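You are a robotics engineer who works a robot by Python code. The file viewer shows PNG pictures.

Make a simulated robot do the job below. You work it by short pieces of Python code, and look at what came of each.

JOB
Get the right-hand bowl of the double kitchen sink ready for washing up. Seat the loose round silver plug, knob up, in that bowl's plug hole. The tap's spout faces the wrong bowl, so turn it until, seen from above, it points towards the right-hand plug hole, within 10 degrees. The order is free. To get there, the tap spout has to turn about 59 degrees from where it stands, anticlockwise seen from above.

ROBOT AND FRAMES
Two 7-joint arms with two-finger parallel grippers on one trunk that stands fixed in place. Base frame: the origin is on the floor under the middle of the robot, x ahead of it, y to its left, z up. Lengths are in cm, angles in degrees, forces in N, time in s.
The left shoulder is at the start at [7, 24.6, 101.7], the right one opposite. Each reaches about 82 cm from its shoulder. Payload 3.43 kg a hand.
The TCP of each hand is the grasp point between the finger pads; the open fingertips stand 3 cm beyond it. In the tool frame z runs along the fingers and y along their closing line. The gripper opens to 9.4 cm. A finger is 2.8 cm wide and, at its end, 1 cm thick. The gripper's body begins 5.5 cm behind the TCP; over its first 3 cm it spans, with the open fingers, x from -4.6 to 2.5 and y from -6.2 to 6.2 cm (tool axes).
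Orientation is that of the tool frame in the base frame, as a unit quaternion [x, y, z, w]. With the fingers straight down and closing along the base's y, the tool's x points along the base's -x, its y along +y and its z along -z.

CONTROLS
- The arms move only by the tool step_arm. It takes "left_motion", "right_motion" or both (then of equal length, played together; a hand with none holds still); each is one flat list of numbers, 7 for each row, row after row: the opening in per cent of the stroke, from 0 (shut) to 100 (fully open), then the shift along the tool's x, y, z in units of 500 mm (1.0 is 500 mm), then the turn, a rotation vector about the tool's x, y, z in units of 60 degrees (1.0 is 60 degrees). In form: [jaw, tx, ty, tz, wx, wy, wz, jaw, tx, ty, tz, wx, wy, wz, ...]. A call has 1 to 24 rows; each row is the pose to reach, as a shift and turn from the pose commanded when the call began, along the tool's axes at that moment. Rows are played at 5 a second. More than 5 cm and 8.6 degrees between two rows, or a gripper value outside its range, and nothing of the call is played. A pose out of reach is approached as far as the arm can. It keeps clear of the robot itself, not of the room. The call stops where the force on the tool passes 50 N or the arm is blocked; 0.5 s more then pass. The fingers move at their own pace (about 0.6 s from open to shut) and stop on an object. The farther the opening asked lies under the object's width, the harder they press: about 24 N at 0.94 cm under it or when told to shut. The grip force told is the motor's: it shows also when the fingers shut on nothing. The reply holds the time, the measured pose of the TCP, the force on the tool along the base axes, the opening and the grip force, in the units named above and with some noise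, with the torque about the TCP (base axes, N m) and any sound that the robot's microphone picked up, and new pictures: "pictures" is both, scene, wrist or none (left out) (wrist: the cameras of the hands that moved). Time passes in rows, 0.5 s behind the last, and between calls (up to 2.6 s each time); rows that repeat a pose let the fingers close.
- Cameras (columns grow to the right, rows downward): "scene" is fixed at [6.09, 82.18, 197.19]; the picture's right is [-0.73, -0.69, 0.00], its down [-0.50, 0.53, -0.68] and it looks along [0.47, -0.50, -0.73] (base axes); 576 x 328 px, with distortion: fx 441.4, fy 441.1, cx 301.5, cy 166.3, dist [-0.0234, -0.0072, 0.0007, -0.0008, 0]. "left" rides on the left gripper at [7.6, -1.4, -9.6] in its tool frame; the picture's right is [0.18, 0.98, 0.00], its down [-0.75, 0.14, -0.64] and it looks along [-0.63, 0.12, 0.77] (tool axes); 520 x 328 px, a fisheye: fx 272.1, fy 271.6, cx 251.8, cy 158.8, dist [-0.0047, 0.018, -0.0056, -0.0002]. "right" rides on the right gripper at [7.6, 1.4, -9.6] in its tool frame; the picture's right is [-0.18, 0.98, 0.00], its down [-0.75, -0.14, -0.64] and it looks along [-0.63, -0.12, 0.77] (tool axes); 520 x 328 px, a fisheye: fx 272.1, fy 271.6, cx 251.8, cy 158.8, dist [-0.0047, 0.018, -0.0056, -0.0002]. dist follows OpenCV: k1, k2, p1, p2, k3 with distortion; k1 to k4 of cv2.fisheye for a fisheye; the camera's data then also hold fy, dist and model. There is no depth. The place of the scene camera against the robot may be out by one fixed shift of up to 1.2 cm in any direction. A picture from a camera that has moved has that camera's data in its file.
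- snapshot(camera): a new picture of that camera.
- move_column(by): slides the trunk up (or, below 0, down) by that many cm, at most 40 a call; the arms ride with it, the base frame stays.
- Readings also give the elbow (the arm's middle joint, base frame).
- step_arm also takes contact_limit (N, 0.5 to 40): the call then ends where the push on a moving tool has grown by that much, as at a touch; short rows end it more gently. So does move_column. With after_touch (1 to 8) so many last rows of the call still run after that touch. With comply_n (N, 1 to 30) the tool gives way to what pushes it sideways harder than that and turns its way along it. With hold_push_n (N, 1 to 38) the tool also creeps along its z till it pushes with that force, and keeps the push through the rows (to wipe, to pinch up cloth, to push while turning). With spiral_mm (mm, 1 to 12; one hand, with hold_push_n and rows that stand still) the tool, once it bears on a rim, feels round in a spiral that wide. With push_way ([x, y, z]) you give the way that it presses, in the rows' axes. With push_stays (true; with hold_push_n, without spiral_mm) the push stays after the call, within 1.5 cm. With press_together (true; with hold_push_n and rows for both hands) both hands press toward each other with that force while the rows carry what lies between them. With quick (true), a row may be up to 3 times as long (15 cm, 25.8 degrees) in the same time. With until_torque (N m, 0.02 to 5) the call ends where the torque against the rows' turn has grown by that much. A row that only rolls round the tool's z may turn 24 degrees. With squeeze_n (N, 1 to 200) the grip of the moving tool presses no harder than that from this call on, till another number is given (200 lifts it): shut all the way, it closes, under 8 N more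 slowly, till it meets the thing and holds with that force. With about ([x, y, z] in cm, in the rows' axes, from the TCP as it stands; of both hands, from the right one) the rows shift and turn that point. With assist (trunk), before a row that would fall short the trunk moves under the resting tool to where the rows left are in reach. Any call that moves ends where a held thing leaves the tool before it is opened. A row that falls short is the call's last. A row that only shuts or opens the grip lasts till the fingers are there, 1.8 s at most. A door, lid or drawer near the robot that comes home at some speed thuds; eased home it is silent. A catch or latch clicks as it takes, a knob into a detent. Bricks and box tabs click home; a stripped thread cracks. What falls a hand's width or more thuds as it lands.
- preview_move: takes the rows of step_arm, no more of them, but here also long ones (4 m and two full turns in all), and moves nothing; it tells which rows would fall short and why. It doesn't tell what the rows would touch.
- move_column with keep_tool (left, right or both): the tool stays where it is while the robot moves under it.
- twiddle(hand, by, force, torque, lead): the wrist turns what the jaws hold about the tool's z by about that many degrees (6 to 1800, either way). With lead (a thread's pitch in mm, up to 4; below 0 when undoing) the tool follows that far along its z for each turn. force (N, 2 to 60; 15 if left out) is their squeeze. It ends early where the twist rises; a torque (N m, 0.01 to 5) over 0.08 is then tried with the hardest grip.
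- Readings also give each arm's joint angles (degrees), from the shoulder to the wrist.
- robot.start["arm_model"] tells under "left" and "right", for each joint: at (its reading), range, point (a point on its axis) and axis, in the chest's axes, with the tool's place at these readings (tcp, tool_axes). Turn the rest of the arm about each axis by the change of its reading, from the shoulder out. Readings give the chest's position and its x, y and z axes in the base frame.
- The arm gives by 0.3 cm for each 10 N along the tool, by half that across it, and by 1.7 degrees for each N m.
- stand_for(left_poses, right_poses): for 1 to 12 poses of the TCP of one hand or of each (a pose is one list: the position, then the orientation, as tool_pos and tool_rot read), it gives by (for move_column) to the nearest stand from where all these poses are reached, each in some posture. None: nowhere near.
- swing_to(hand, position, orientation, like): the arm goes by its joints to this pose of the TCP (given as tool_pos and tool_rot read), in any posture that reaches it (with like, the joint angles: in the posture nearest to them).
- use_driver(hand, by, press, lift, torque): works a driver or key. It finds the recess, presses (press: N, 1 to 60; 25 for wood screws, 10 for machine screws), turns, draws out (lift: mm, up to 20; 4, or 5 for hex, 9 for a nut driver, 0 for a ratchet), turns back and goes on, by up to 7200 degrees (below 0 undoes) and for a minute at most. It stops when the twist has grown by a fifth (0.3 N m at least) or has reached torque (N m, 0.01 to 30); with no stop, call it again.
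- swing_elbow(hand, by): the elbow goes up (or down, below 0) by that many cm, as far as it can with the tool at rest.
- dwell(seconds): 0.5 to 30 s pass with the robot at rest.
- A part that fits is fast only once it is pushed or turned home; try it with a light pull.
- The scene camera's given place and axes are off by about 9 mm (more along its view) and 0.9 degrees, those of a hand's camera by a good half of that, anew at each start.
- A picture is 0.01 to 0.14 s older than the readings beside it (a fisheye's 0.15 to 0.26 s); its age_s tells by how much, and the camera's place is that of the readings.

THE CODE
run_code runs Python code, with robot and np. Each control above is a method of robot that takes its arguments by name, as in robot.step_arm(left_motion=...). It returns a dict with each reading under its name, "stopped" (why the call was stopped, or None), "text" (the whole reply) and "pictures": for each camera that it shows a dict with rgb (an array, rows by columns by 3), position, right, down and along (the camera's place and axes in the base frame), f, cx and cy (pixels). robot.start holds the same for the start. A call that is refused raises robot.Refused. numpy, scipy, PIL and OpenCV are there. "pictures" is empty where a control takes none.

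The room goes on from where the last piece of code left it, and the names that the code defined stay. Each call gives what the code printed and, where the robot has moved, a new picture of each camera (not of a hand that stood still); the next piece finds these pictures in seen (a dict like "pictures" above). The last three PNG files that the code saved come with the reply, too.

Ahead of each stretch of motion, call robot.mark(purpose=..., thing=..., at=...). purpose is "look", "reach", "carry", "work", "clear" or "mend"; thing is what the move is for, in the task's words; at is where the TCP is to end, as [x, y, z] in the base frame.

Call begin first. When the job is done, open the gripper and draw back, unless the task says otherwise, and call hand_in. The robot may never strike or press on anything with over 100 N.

Request:
begin()

```text
The code runs in /workdir/runs/start0.
clock: 0.0
left_tool_pos: [33.21, 49.17, 129.31]
left_tool_rot: [0.0, 1.0, 0.001, 0.001]
left_ft_force: [0.0, 0.7, 0.7]
left_wrist_torque: [-0.01, -0.01, 0.02]
left_opening: 9.4
left_finger_force: 0.0
left_joint angles: [169.4, 3.0, -51.6, 53.0, 80.6, -162.9, 25.4]
left_elbow: [14.19, 28.52, 129.6]
right_tool_pos: [35.84, 1.59, 122.01]
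right_tool_rot: [0.0, 1.0, 0.001, 0.0]
right_ft_force: [0.0, -0.1, -0.2]
right_wrist_torque: [-0.01, -0.03, -0.01]
right_opening: 9.4
right_finger_force: 0.1
right_joint angles: [153.6, 7.0, 75.0, 68.1, 97.4, 139.7, -170.7]
right_elbow: [20.4, -24.82, 127.5]
trunk travel left (down, up): [-59.7, 24.3]
chest position: [0.08, 0.0, 101.97]
chest axes: [[1.0, 0.0004, -0.0001], [-0.0004, 1.0, -0.0001], [0.0001, 0.0001, 1.0]]
at 0 s; pictures: scene, right, left
```

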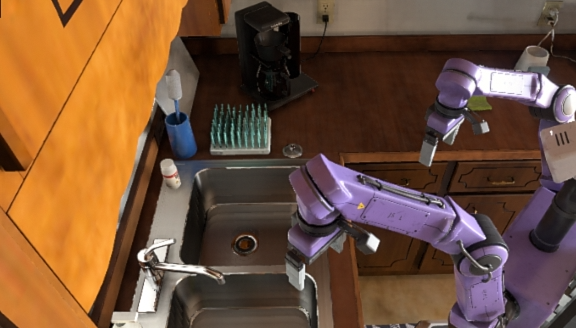

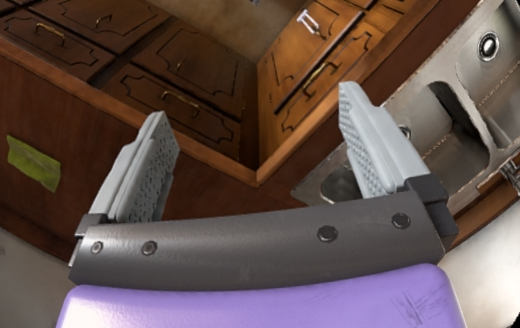

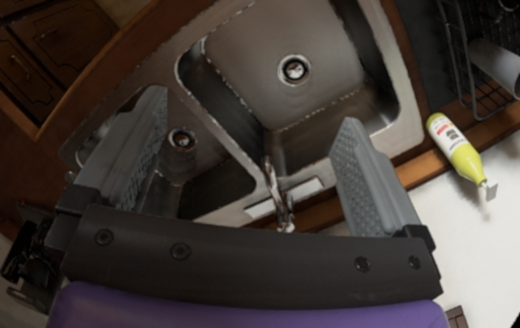

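```python
import cv2, json
from PIL import Image
S=robot.start
print(S.keys())
for k,p in S['pictures'].items():
    print(k,{a:(b if a!='rgb' else b.shape) for a,b in p.items()})
print(S['arm_model'])
def up(p,name,box=None,s=3):
    im=p['rgb'] if isinstance(p,dict) else p
    if box: im=im[box[1]:box[3],box[0]:box[2]]
    im=cv2.resize(im,None,fx=s,fy=s,interpolation=cv2.INTER_CUBIC)
    Image.fromarray(im).save(name)
for k,p in S['pictures'].items(): up(p,k+'.png')
```

```text
dict_keys(['stopped', 'text', 'clock', 'left_tool_pos', 'left_tool_rot', 'left_ft_force', 'left_wrist_torque', 'left_opening', 'left_finger_force', 'left_joint angles', 'left_elbow', 'right_tool_pos', 'right_tool_rot', 'right_ft_force', 'right_wrist_torque', 'right_opening', 'right_finger_force', 'right_joint angles', 'right_elbow', 'trunk travel left (down, up)', 'chest position', 'chest axes', 'pictures', 'arm_model'])
scene {'position': array([  6.09,  82.18, 197.19]), 'right': array([-0.7261, -0.6875,  0.    ]), 'down': array([-0.5023,  0.5305, -0.6828]), 'along': array([ 0.4694, -0.4958, -0.7306]), 'f': 441.4, 'cx': 301.5, 'cy': 166.3, 'fy': 441.1, 'dist': array([-0.0234, -0.0072,  0.0007, -0.0008,  0.    ]), 'model': 'radial', 'age_s': 0.031, 'rgb': (328, 576, 3)}
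right {'position': array([ 28.18,   2.96, 131.7 ]), 'right': array([ 1.829e-01,  9.832e-01, -3.000e-04]), 'down': array([ 0.7537, -0.14  ,  0.6422]), 'along': array([ 0.6312, -0.1178, -0.7665]), 'f': 272.1, 'cx': 251.8, 'cy': 158.8, 'fy': 271.6, 'dist': array([-0.0047,  0.018 , -0.0056, -0.0002]), 'model': 'fisheye', 'age_s': 0.234, 'rgb': (328, 520, 3)}
left {'position': array([ 25.62,  47.56, 138.98]), 'right': array([-1.829e-01,  9.831e-01, -4.000e-04]), 'down': array([0.7529, 0.1404, 0.6429]), 'along': array([ 0.6321,  0.1173, -0.7659]), 'f': 272.1, 'cx': 251.8, 'cy': 158.8, 'fy': 271.6, 'dist': array([-0.0047,  0.018 , -0.0056, -0.0002]), 'model': 'fisheye', 'age_s': 0.154, 'rgb': (328, 520, 3)}
{'left': {'at': [169.45, 2.99, -51.57, 52.96, 80.57, -162.95, 25.36], 'range': [[-66.0, 170.0], [-23.0, 147.0], [-147.0, 147.0], [2.0, 144.0], [-164.0, 164.0], [-164.0, 164.0], [-172.0, 172.0]], 'point': [[6.99, 17.69, -0.39], [6.99, 24.61, -0.39], [8.58, 25.07, 8.14], [14.07, 28.44, 27.58], [19.76, 34.18, 35.2], [33.22, 49.1, 45.85], [33.23, 49.11, 40.35]], 'axis': [[0.0, -1.0, -0.0001], [-0.9831, 0.0, 0.1831], [-0.1828, -0.052, -0.9818], [-0.7761, 0.6206, 0.1117], [-0.5919, -0.6558, -0.4686], [-0.3718, -0.7832, 0.4983], [-0.0013, -0.0017, 1.0]], 'slides': [False, False, False, False, False, False, False], 'tcp': [33.25, 49.13, 26.85], 'tool_axes': [[-1.0, 0.0003, -0.0013], [0.0003, 1.0, 0.0017], [0.0013, 0.0017, -1.0]]}, 'right': {'at': [153.63, 7.02, 74.96, 68.14, 97.36, 139.72, -170.69], 'range': [[-66.0, 170.0], [-23.0, 147.0], [-147.0, 147.0], [2.0, 144.0], [-164.0, 164.0], [-164.0, 164.0], [-172.0, 172.0]], 'point': [[6.99, -17.72, -0.39], [6.99, -24.64, -0.4], [10.82, -25.71, 7.33], [20.6, -25.34, 25.32], [26.08, -17.7, 31.23], [35.83, 1.49, 38.57], [35.83, 1.5, 33.07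]], 'axis': [[0.0, -1.0, -0.0001], [0.896, 0.0001, -0.4441], [0.4407, -0.1224, 0.8893], [-0.8512, 0.2574, 0.4573], [0.4285, 0.844, 0.3225], [-0.1403, 0.8547, -0.4997], [0.0002, 0.0006, -1.0]], 'slides': [False, False, False, False, False, False, False], 'tcp': [35.83, 1.5, 19.57], 'tool_axes': [[-1.0, -0.0004, -0.0002], [-0.0004, 1.0, 0.0006], [0.0002, 0.0006, -1.0]]}}
at 0 s; pictures: scene.png, right.png, left.png
```

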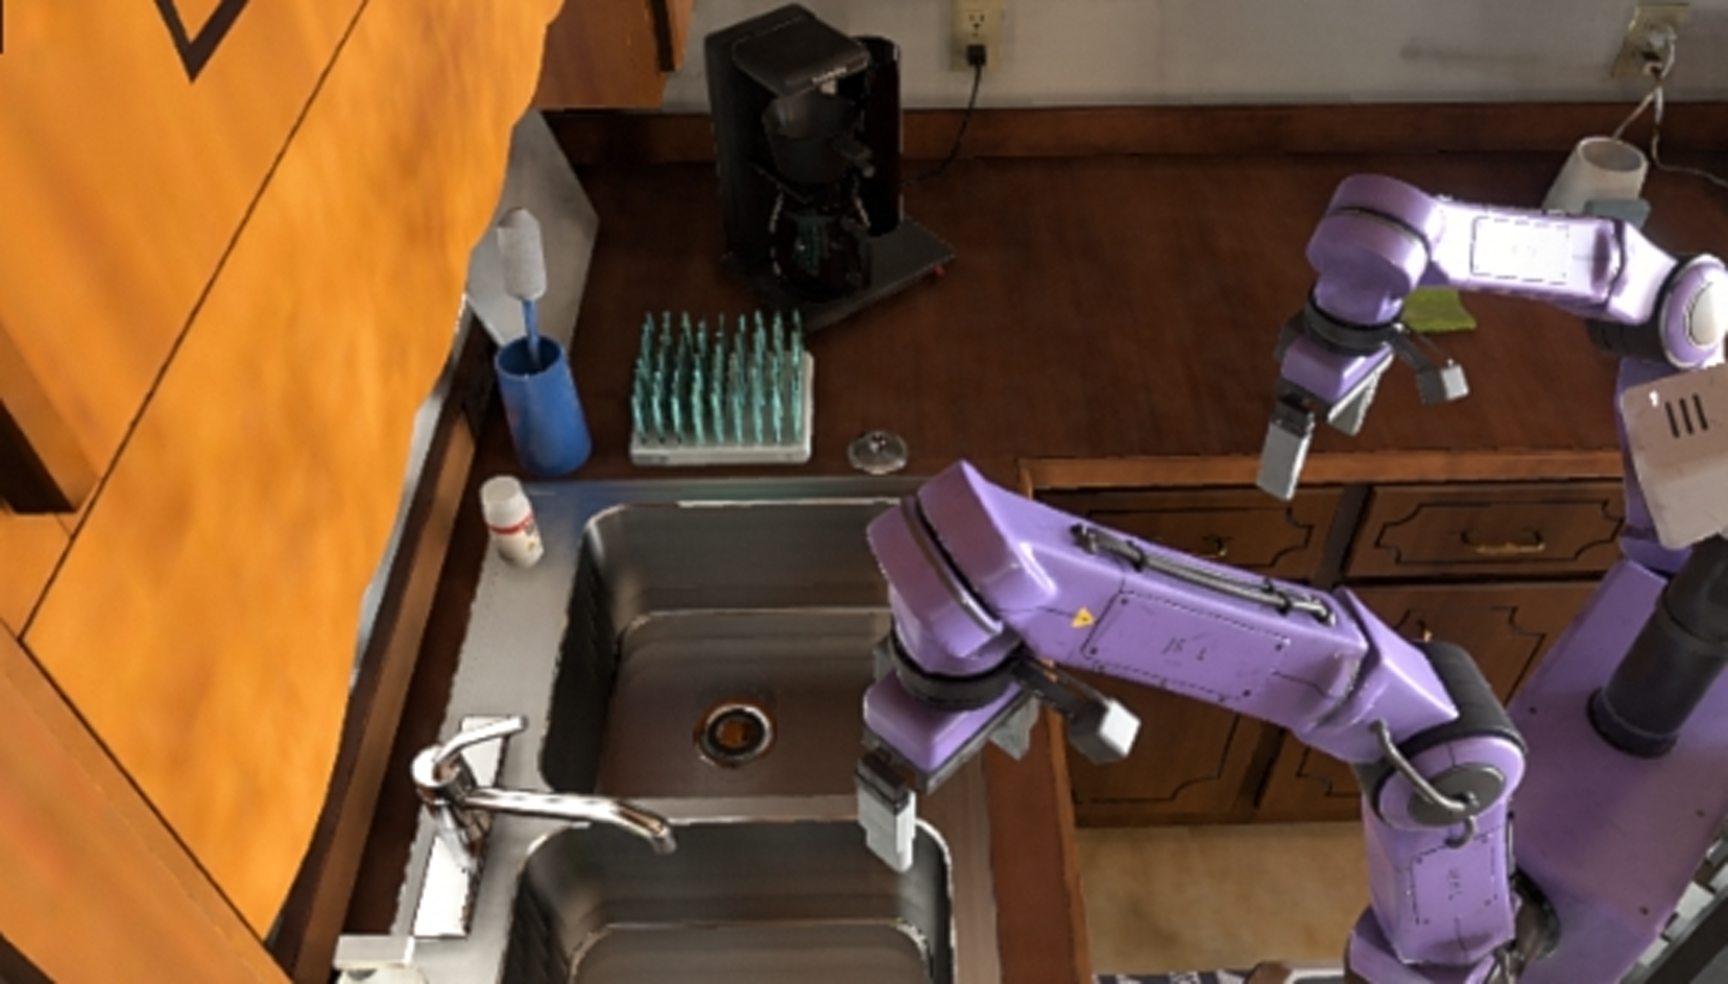

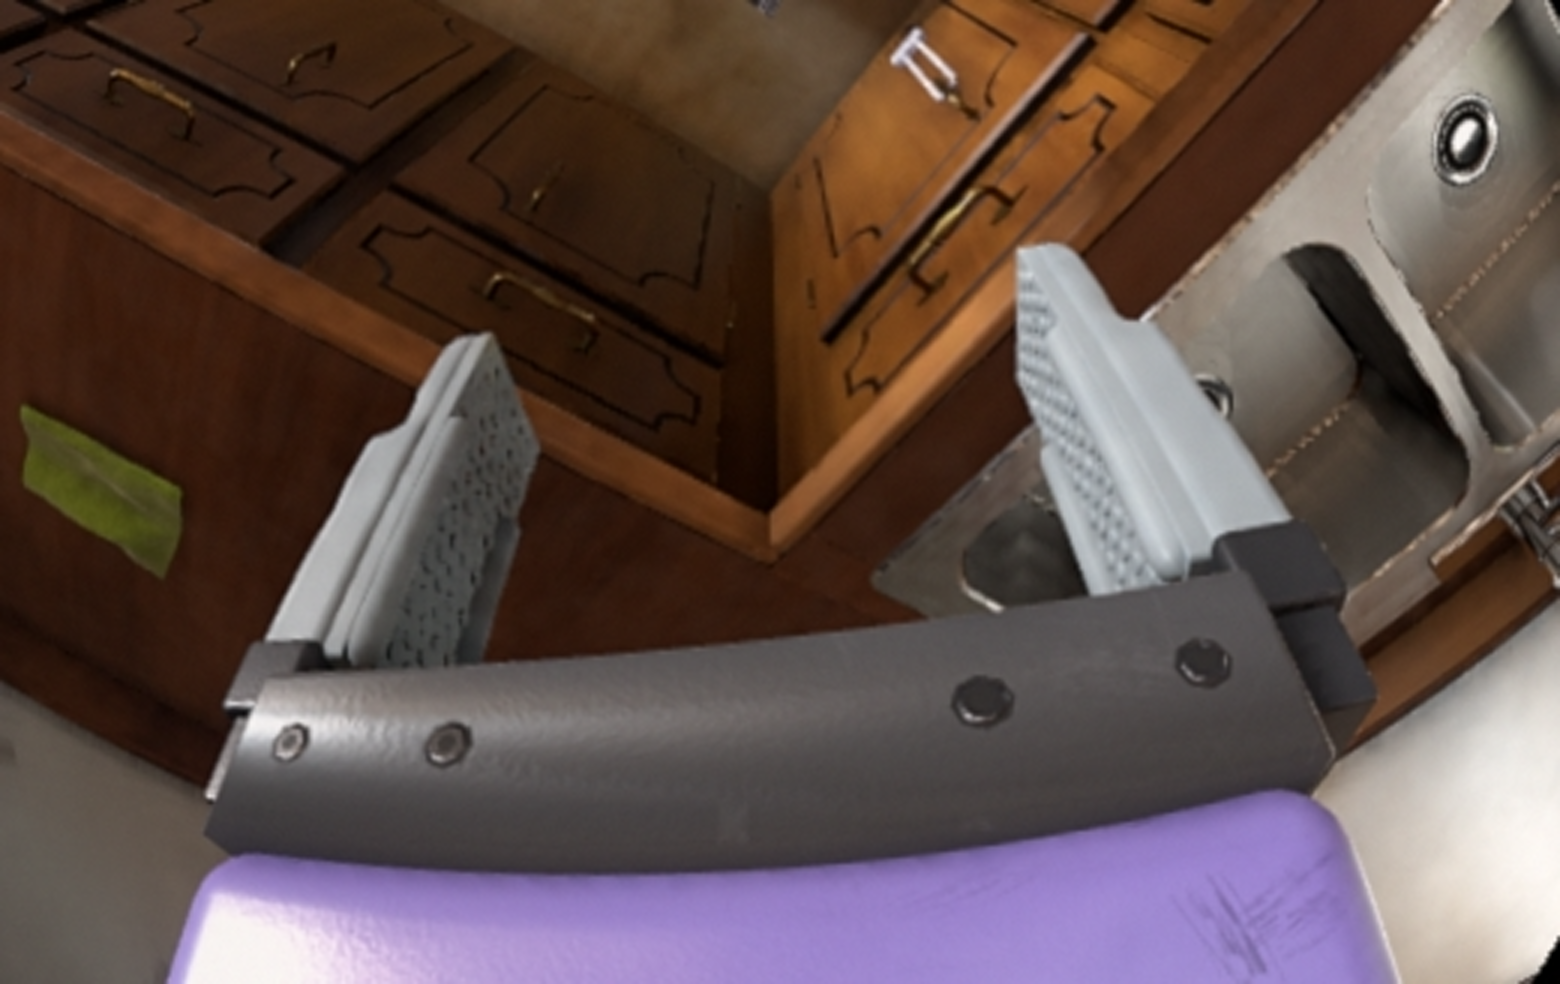

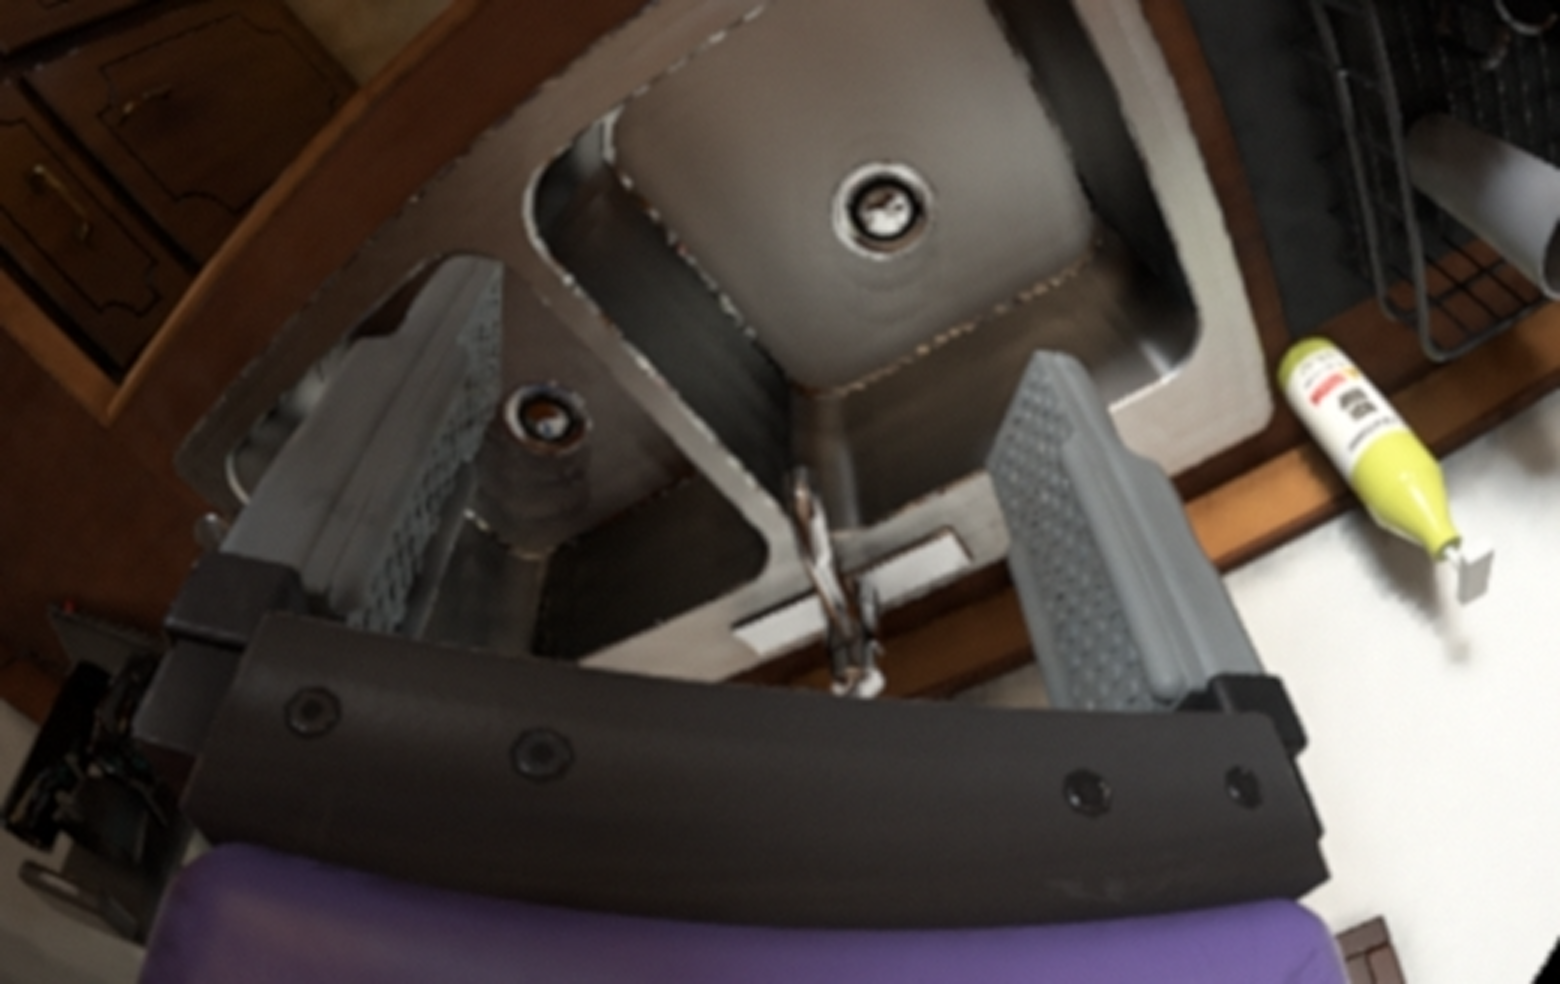

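```python
from scipy.spatial.transform import Rotation as Rot
from scipy.optimize import least_squares
def Kof(p): return np.array([[p['f'],0,p['cx']],[0,p['fy'],p['cy']],[0,0,1.]])
def Rof(p): return np.array([p['right'],p['down'],p['along']]).T
def ray(p,u,v):
    pts=np.array([[[u,v]]],float)
    if p['model']=='fisheye': n=cv2.fisheye.undistortPoints(pts,Kof(p),np.array(p['dist'],float))[0,0]
    else: n=cv2.undistortPoints(pts,Kof(p),np.array(p['dist'],float))[0,0]
    d=Rof(p)@np.array([n[0],n[1],1]); return np.array(p['position'],float),d/np.linalg.norm(d)
def proj(p,X):
    X=np.atleast_2d(np.array(X,float)); c=((X-p['position'])@Rof(p)).reshape(-1,1,3)
    if p['model']=='fisheye': r=cv2.fisheye.projectPoints(c,np.zeros(3),np.zeros(3),Kof(p),np.array(p['dist'],float))[0]
    else: r=cv2.projectPoints(c,np.zeros(3),np.zeros(3),Kof(p),np.array(p['dist'],float))[0]
    return r.reshape(-1,2)
def onz(p,u,v,z):
    o,d=ray(p,u,v); return o+d*(z-o[2])/d[2]
def tri(*obs):
    A=np.zeros((3,3));b=np.zeros(3);rs=[ray(*o) for o in obs]
    for o,d in rs:
        M=np.eye(3)-np.outer(d,d);A+=M;b+=M@o
    X=np.linalg.solve(A,b)
    return X.round(2),[round(float(np.linalg.norm(np.cross(X-o,d))),2) for o,d in rs]
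def avg(cam,n=8):
    ps=[robot.snapshot(camera=cam)['pictures'][cam] for i in range(n)]
    p=dict(ps[-1]); p['rgb']=np.mean([q['rgb'] for q in ps],0).round().astype(np.uint8)
    for k in ['position','right','down','along']: p[k]=np.mean([q[k] for q in ps],0)
    return p
def crop(p,name,box,s=8,gam=1.0,pts=None,grid=10):
    im=p['rgb'][box[1]:box[3],box[0]:box[2]]
    im=(255*(im/255.)**gam).astype(np.uint8)
    im=cv2.resize(im,None,fx=s,fy=s,interpolation=cv2.INTER_CUBIC).copy()
    for u in range((box[0]//grid+1)*grid,box[2],grid):
        x=int((u-box[0]+.5)*s); cv2.line(im,(x,0),(x,8),(0,255,0),1); cv2.putText(im,str(u),(x-12,20),0,.4,(0,255,0),1)
    for v in range((box[1]//grid+1)*grid,box[3],grid):
        y=int((v-box[1]+.5)*s); cv2.line(im,(0,y),(8,y),(0,255,0),1); cv2.putText(im,str(v),(10,y+4),0,.4,(0,255,0),1)
    if pts is not None:
        for u,v in pts: cv2.circle(im,(int((u-box[0]+.5)*s),int((v-box[1]+.5)*s)),2,(255,0,255),-1)
    Image.fromarray(im).save(name)
sc0=avg('scene');l0=avg('left');r0=avg('right')
crop(sc0,'a.png',(265,130,320,170),18,.7,grid=5)
crop(sc0,'b.png',(120,215,280,325),8,.8)
crop(l0,'c.png',(150,100,340,245),7,.7)
```

```text
at 0 s; pictures: a.png, b.png, c.png
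```

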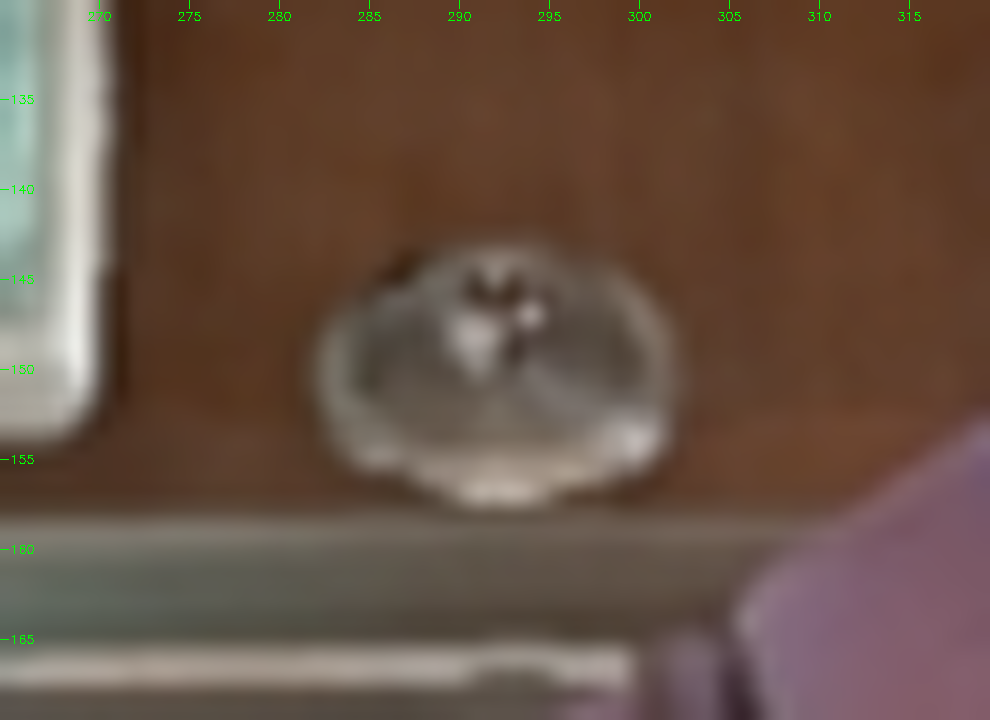

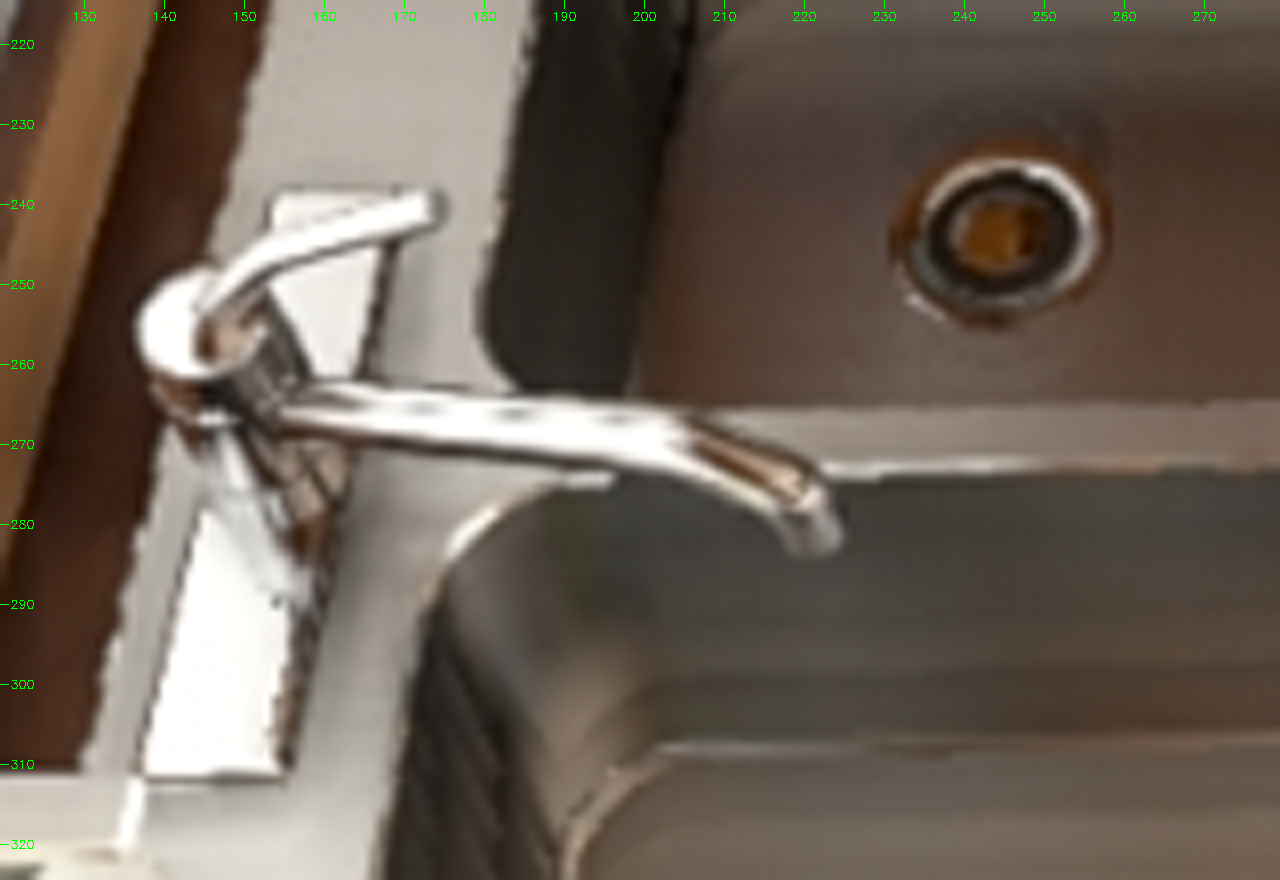

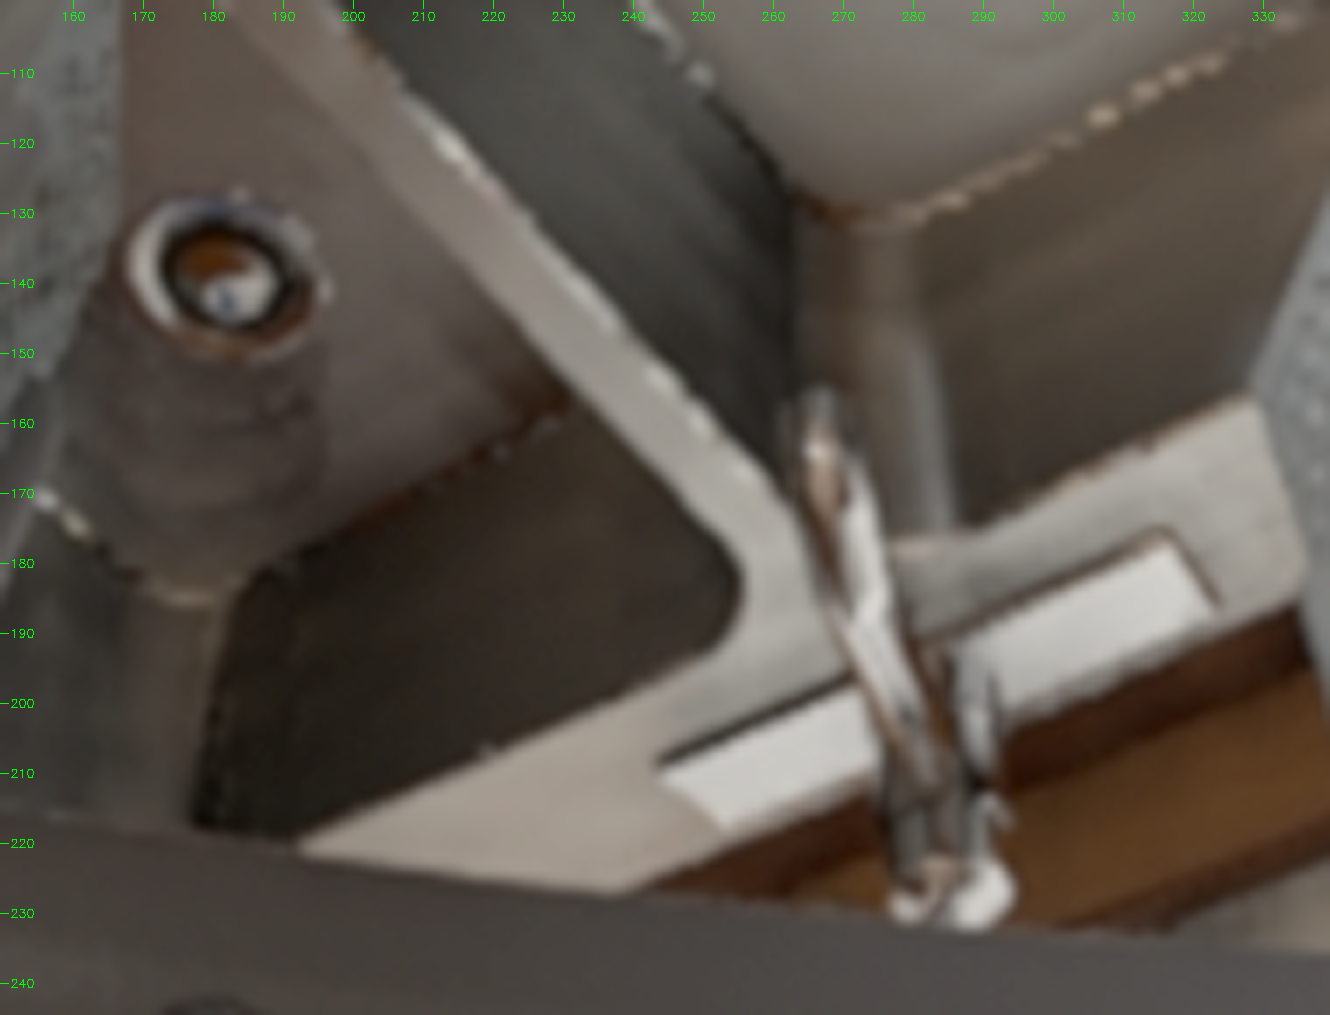

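```python
print('hole R',tri((sc0,244.7,244),(l0,181.5,139)))
print('hole L',tri((l0,295,70),(r0,488.5,46.5)))
print('counter corner',tri((sc0,340,153),(l0,36.5,141),(r0,257.5,187)))
print('plate corners')
print(tri((sc0,154,238.5),(l0,253,219)),tri((sc0,168,239),(l0,243.5,210)))
print(tri((sc0,137.5,311),(l0,323,187)),tri((sc0,154,310.5),(l0,316,177)))
print('tip',tri((sc0,221,282),(l0,266.5,157)),tri((sc0,220,276),(l0,266.5,163)))
print('cap',tri((sc0,145,256),(l0,285.5,227)))
print('lever end',tri((sc0,174,240),(l0,289,194)))
for z in [88,90,92,94]: print(z,onz(sc0,292,150.5,z),onz(sc0,282,150.5,z),onz(sc0,302,150.5,z), proj(l0,onz(sc0,292,150.5,z)))
crop(l0,'a.png',(20,110,130,220),9,.6)
crop(r0,'b.png',(370,0,520,220),5,.7)
crop(sc0,'c.png',(130,80,380,328),5,.7)
```

```text
hole R (array([76.61, 35.35, 71.69]), [0.66, 0.66])
hole L (array([47.84, 62.55, 75.48]), [0.06, 0.06])
counter corner (array([68.95, -3.31, 91.63]), [0.39, 0.26, 0.14])
plate corners
(array([85.26, 59.45, 92.14]), [0.63, 0.63]) (array([83.17, 56.45, 90.92]), [0.7, 0.7])
(array([70.41, 74.81, 91.2 ]), [0.53, 0.53]) (array([67.6 , 71.84, 90.94]), [0.48, 0.48])
tip (array([57.8 , 56.74, 98.08]), [0.52, 0.52]) (array([ 57.93,  56.53, 100.1 ]), [0.25, 0.25])
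cap (array([ 76.41,  65.75, 100.33]), [0.71, 0.71])
lever end (array([ 67.56,  61.16, 103.58]), [3.97, 3.97])
88 [83.87182502  4.86417364 88.        ] [86.41562514  7.27244402 88.        ] [81.32816539  2.45555955 88.        ] [[ 78.10409979 175.56901103]]
90 [82.447119    6.28034411 90.        ] [84.94432511  8.64450292 90.        ] [79.95005081  3.91584786 90.        ] [[ 78.07476804 177.51754199]]
92 [81.02241298  7.69651457 92.        ] [83.47302508 10.01656183 92.        ] [78.57193623  5.37613618 92.        ] [[ 78.04940528 179.59666471]]
94 [79.59770697  9.11268503 94.        ] [82.00172505 11.38862073 94.        ] [77.19382165  6.83642449 94.        ] [[ 78.0290653  181.81971901]]
at 0 s; pictures: a.png, b.png, c.png
```

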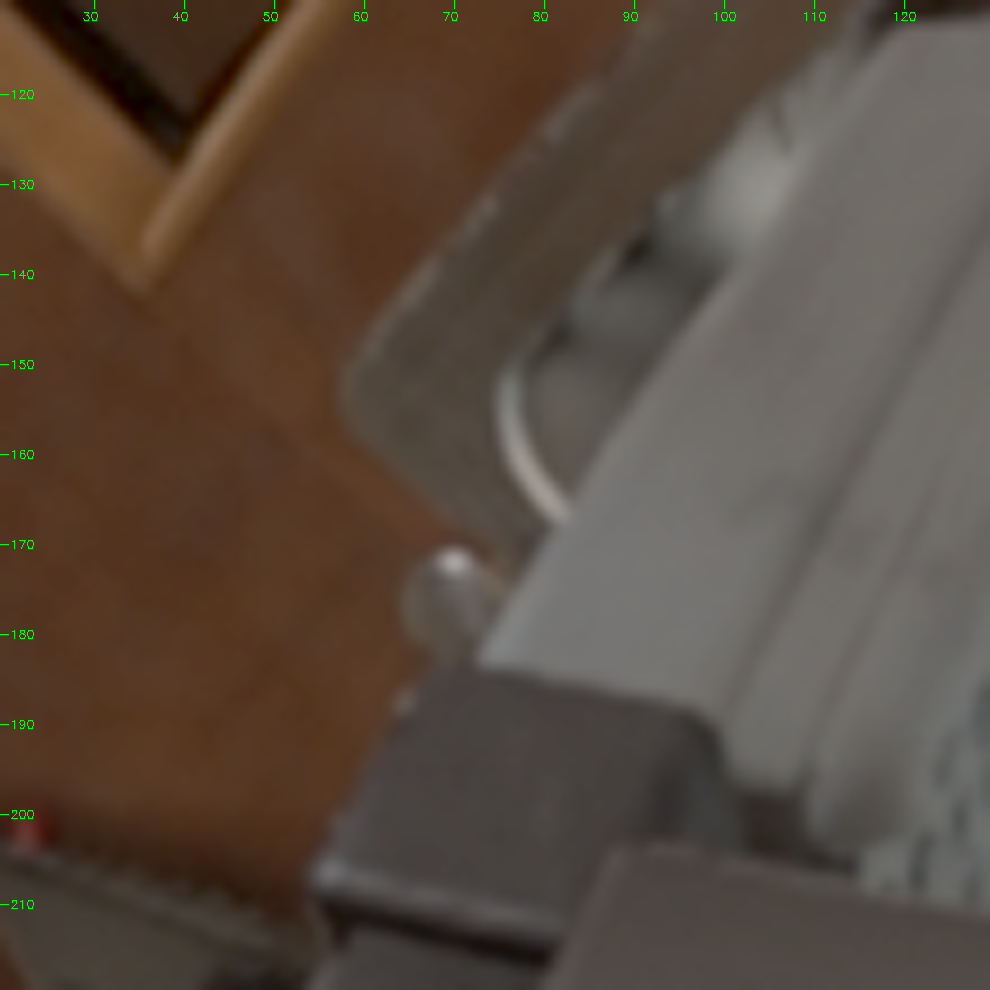

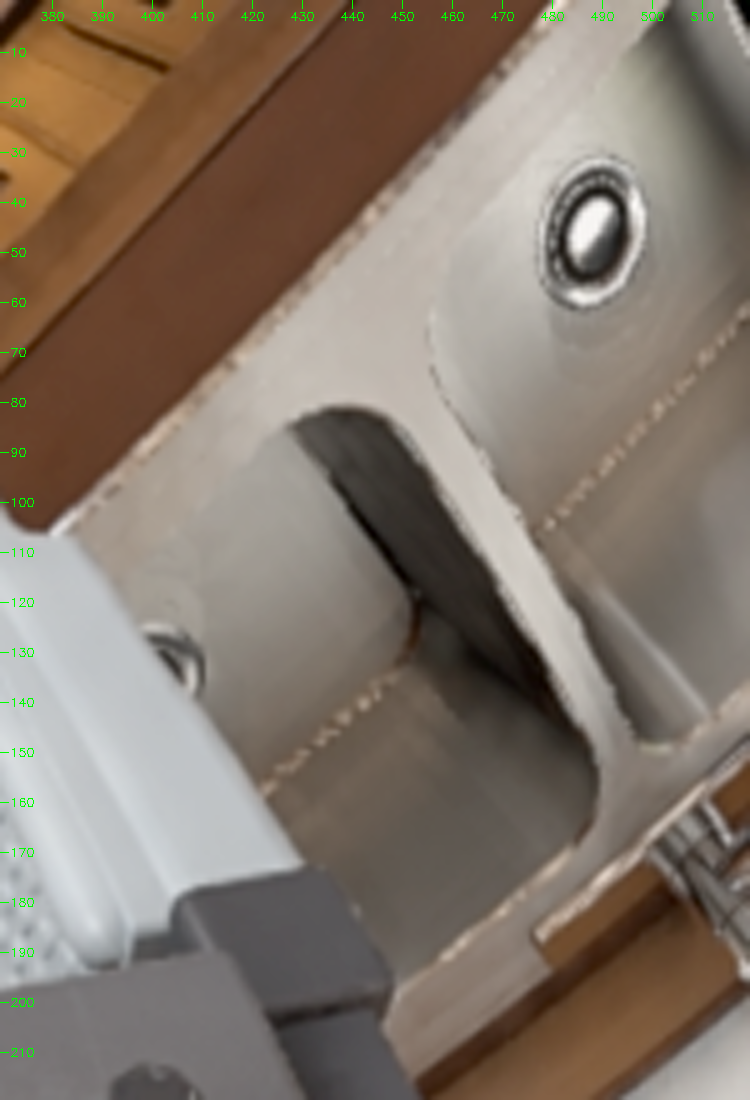

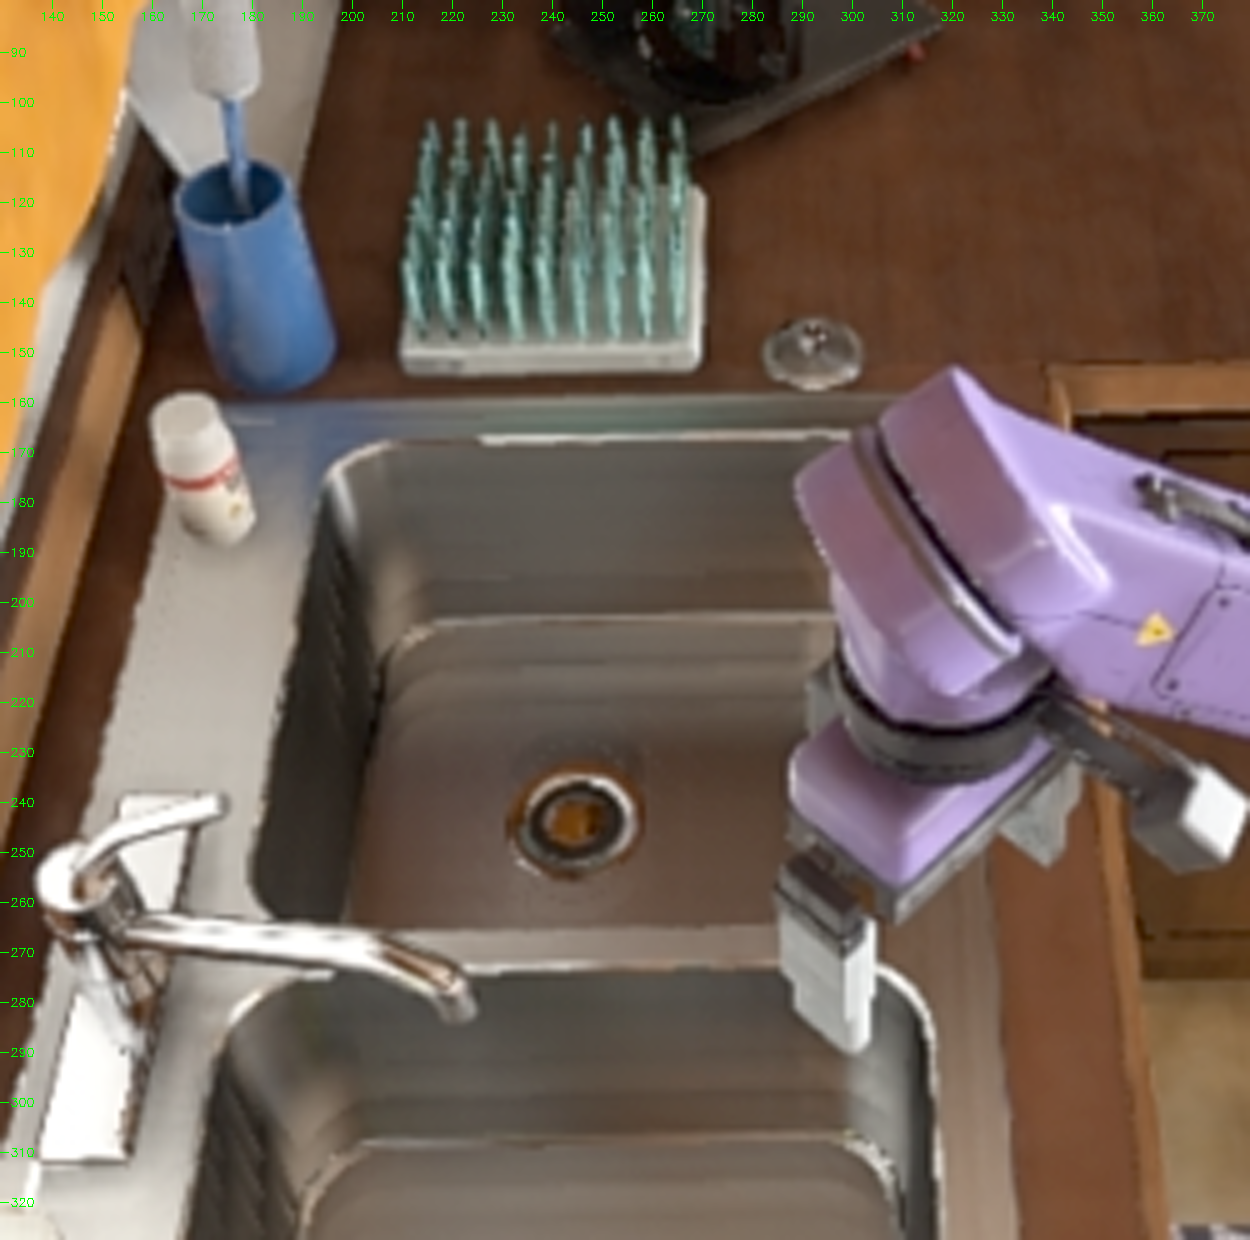

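```python
def topview(p,z,name,x0=30,x1=110,y0=-15,y1=85,s=10,pts=None,gam=.7):
    xs=np.arange(x1,x0,-1/s);ys=np.arange(y1,y0,-1/s)
    X,Y=np.meshgrid(xs,ys,indexing='ij')
    P=np.stack([X.ravel(),Y.ravel(),np.full(X.size,z)],1)
    uv=proj(p,P).reshape(X.shape+(2,)).astype(np.float32)
    im=cv2.remap(p['rgb'],uv[...,0],uv[...,1],cv2.INTER_CUBIC)
    im=(255*(im/255.)**gam).astype(np.uint8)
    g=10 if x1-x0>30 else 2
    for x in range(int(x0//g+1)*g,int(x1),g):
        r=int((x1-x)*s);cv2.line(im,(0,r),(im.shape[1],r),(0,160,0),1);cv2.putText(im,'x%d'%x,(2,r-2),0,.45,(0,255,0),1)
    for y in range(int(y0//g+1)*g,int(y1),g):
        c=int((y1-y)*s);cv2.line(im,(c,0),(c,im.shape[0]),(0,160,0),1);cv2.putText(im,'y%d'%y,(c+2,12),0,.45,(0,255,0),1)
    if pts is not None:
        for q in pts: cv2.circle(im,(int((y1-q[1])*s),int((x1-q[0])*s)),2,(255,0,255),-1)
    Image.fromarray(im).save(name)
topview(sc0,91.3,'a.png');topview(l0,91.3,'b.png');topview(r0,91.3,'c.png')
def Rtool(az,tilt,roll=0):
    a,t=np.radians([az,tilt]);h=np.array([np.cos(a),np.sin(a),0])
    z=h*np.sin(t)+np.array([0,0,-np.cos(t)]);x=h*np.cos(t)+np.array([0,0,np.sin(t)])
    return Rot.from_matrix(np.array([x,np.cross(z,x),z]).T)*Rot.from_euler('z',roll,degrees=True)
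for tilt in [30,35,38,40,42,45,50,55]:
    R=Rtool(-14,tilt);P=np.array([80.5,6,93.5])-2.2*R.as_matrix()[:,2]
    r=robot.stand_for(left_poses=[list(P)+list(R.as_quat())]);print(tilt,r['text'])
# finger outline in tool frame
def tool_of(r,h): return np.array(r[h+'_tool_pos']),Rot.from_quat(r[h+'_tool_rot'])
def ony(p,r,h,u,v,y):
    P,R=tool_of(r,h);o,d=ray(p,u,v);o=R.inv().apply(o-P);d=R.inv().apply(d);return (o+d*(y-o[1])/d[1]).round(2)
for uv in [(1018,247),(1017,380),(1045,445),(1090,592)]: print(ony(r0,S,'right',uv[0]/3,uv[1]/3,4.7))
for uv in [(493,334),(540,447),(520,520),(485,660)]: print(ony(r0,S,'right',uv[0]/3,uv[1]/3,-4.7))
```

```text
30 by: None
35 by: None
38 by: None
40 by: None
42 by: None
45 by: None
50 by: None
55 by: 0.0
[1.69 4.7  2.56]
[-1.13  4.7   2.72]
[-1.17  4.7   0.78]
[-1.76  4.7  -2.04]
[ 1.48 -4.7   2.97]
[-1.22 -4.7   2.96]
[-1.33 -4.7   0.92]
[-1.49 -4.7  -2.18]
at 0 s; pictures: scene, a.png, b.png, c.png
```

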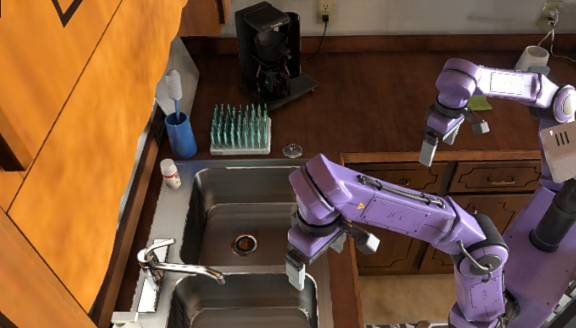

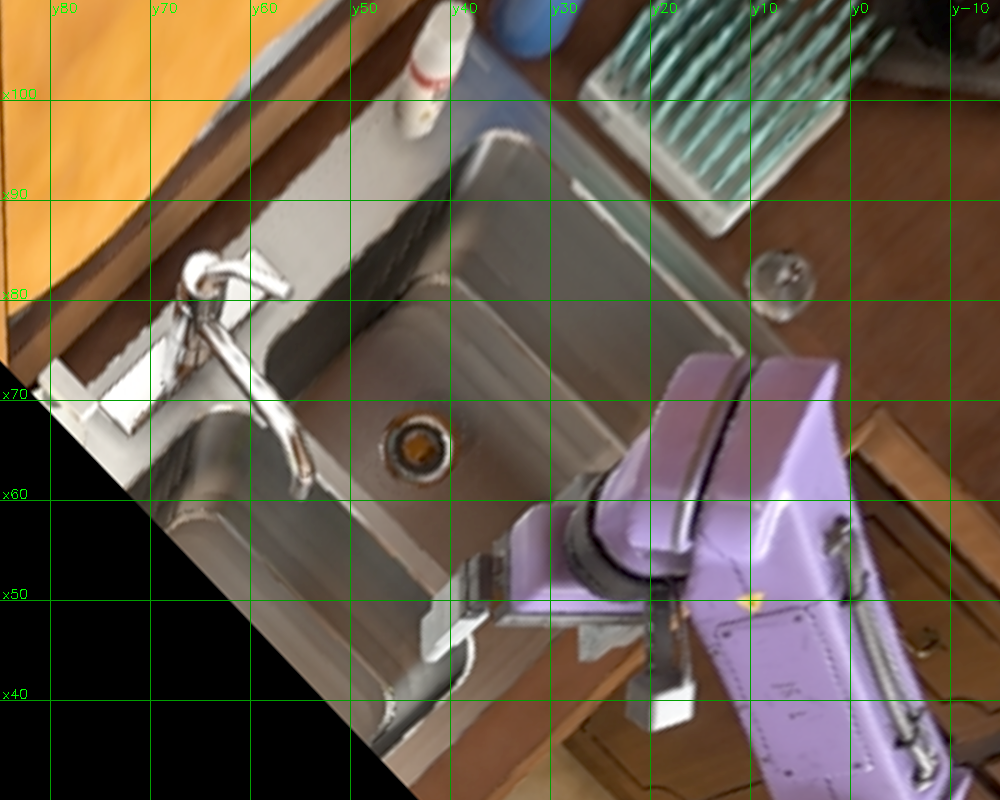

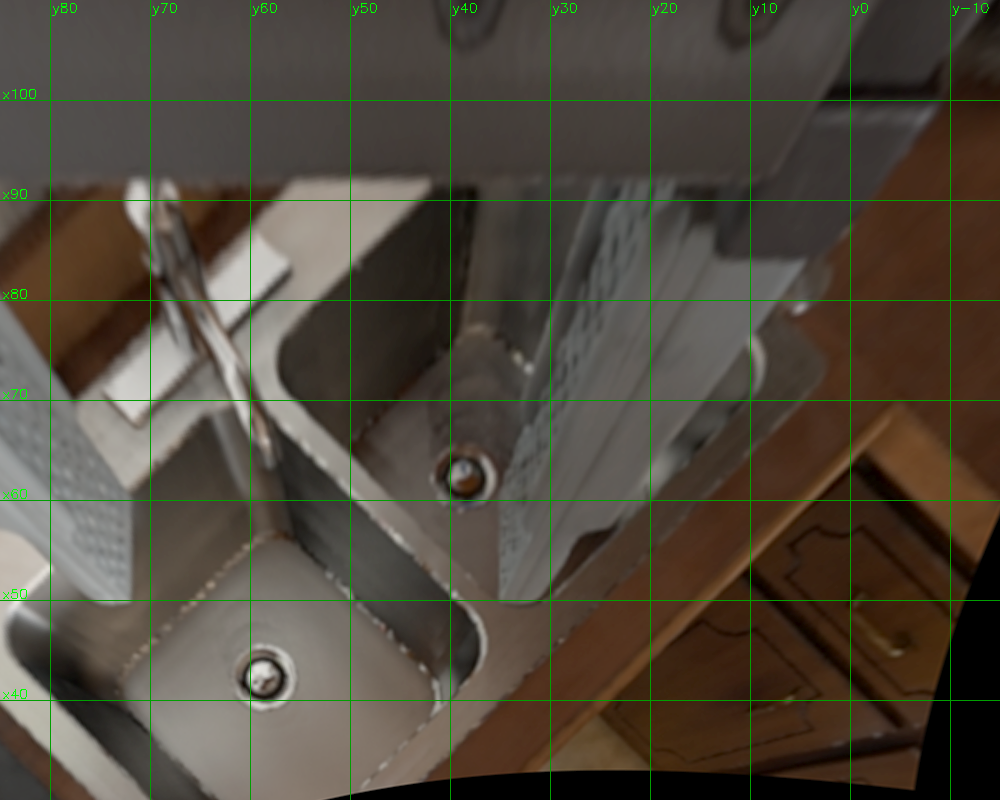

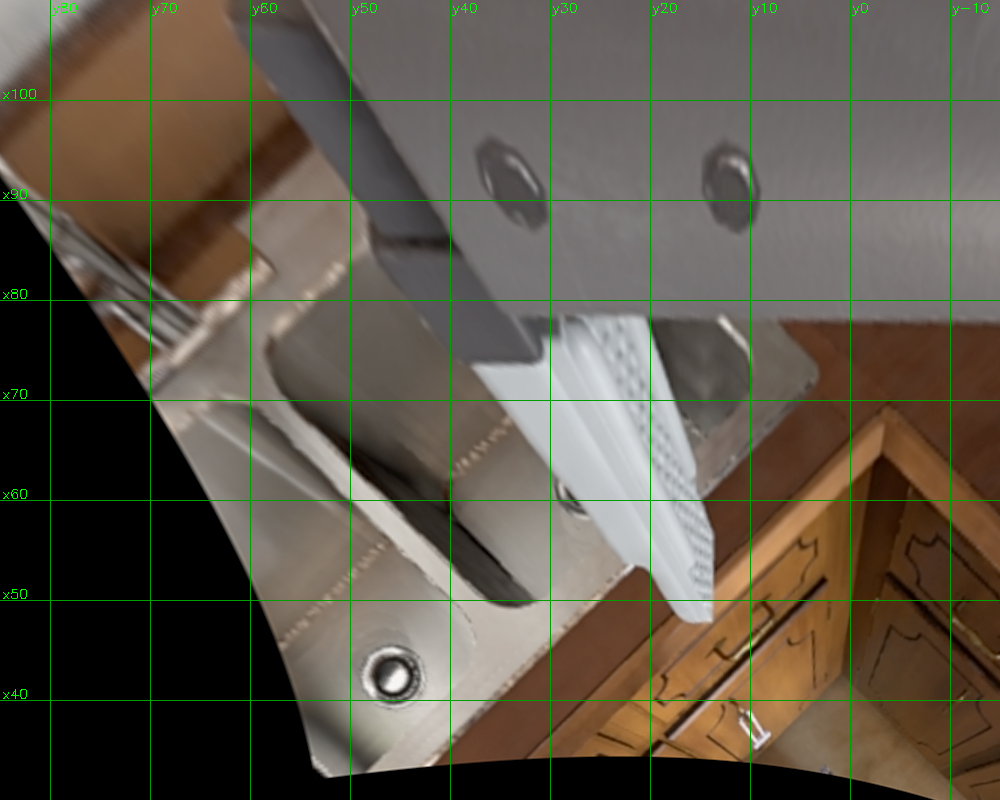

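```python
AM=S['arm_model']
def fk(q,h='left',cz=101.97):
    m=AM[h];R=np.eye(3);t=np.array([0.08,0,cz]);pts=[]
    for i in range(7):
        p=np.array(m['point'][i]);a=np.array(m['axis'][i]);a=a/np.linalg.norm(a)
        pts.append(R@p+t)
        Ri=Rot.from_rotvec(a*np.radians(q[i]-m['at'][i])).as_matrix()
        t=t+R@(p-Ri@p);R=R@Ri
    return R@np.array(m['tcp'])+t,Rot.from_matrix(R@np.array(m['tool_axes']).T),np.array(pts)
def ik(P,R,q0,h='left',cz=101.97,w=0.002):
    rg=np.array(AM[h]['range']);q0=np.clip(q0,rg[:,0]+.1,rg[:,1]-.1)
    def f(q):
        p,r,_=fk(q,h,cz);return np.r_[p-P,(r*R.inv()).as_rotvec()*30,w*(q-q0)]
    s=least_squares(f,q0,bounds=(rg[:,0],rg[:,1]));return s.x,np.linalg.norm(s.fun[:6])
q=np.array(AM['left']['at'])
for j4 in [2,5,10,15,20,25,30,40]:
    q[3]=j4;pts=fk(q)[2];print(j4,np.linalg.norm(pts[5]-pts[1]))
def rows_from(P0,R0,poses):
    out=[]
    for jaw,P,R in poses:
        out+= [float(jaw)]+list(R0.inv().apply(np.array(P)-P0)/50)+list(np.degrees((R0.inv()*R).as_rotvec())/60)
    return [float(v) for v in out]
P0,R0=tool_of(S,'left')
for tilt in [40,43,46,49,52,55]:
    R=Rtool(-14,tilt);P=np.array([81,6,94])-2.0*R.as_matrix()[:,2]
    W=P-19*R.as_matrix()[:,2]
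    r=robot.preview_move(left_motion=rows_from(P0,R0,[(100,P,R)]));print(tilt,np.linalg.norm(W-[7.07,24.6,101.6]),r['text'])
print(r.keys())
```

```text
2 62.492661234032425
5 62.598234775914705
10 62.67931840454423
15 62.64169574511106
20 62.48543951086368
25 62.21085172630921
30 61.81846324873454
40 60.68354643946342
40 63.306839820164974 left hand would fall short: row 1 (row 1: joint 2, 7 at its end (1 is at the shoulder); short by 2.9 cm and 7.0 degrees; the last pose is in reach with the trunk moved by 10.0 cm; with assist the robot looks for a place from which the rows are in reach)
43 62.39618298692659 left hand would fall short: row 1 (row 1: joint 7 at its end (1 is at the shoulder); short by 2.0 cm and 5.0 degrees; another posture of the arm reaches the last pose; with assist the robot looks for a place from which the rows are in reach)
46 61.52590012631554 left hand would fall short: row 1 (row 1: joint 2, 7 at its end (1 is at the shoulder); short by 1.1 cm and 2.0 degrees; another posture of the arm reaches the last pose; with assist the robot looks for a place from which the rows are in reach)
49 60.70016289038243 left hand would fall short: row 1 (row 1: the arm would meet the robot's body; short by 5.8 cm and 13.0 degrees; another posture of the arm reaches the last pose; with assist the robot looks for a place from which the rows are in reach)
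52 59.92312116254843 left hand would fall short: row 1 (row 1: the arm would meet the robot's body; short by 4.8 cm and 11.0 degrees; another posture of the arm reaches the last pose; with assist the robot looks for a place from which the rows are in reach)
55 59.198862461586124 left hand would fall short: row 1 (row 1: the arm would meet the robot's body; short by 3.6 cm and 8.0 degrees; another posture of the arm reaches the last pose; with assist the robot looks for a place from which the rows are in reach)
dict_keys(['stopped', 'text', 'left hand would fall short', 'pictures'])
at 0 s; pictures: scene
```

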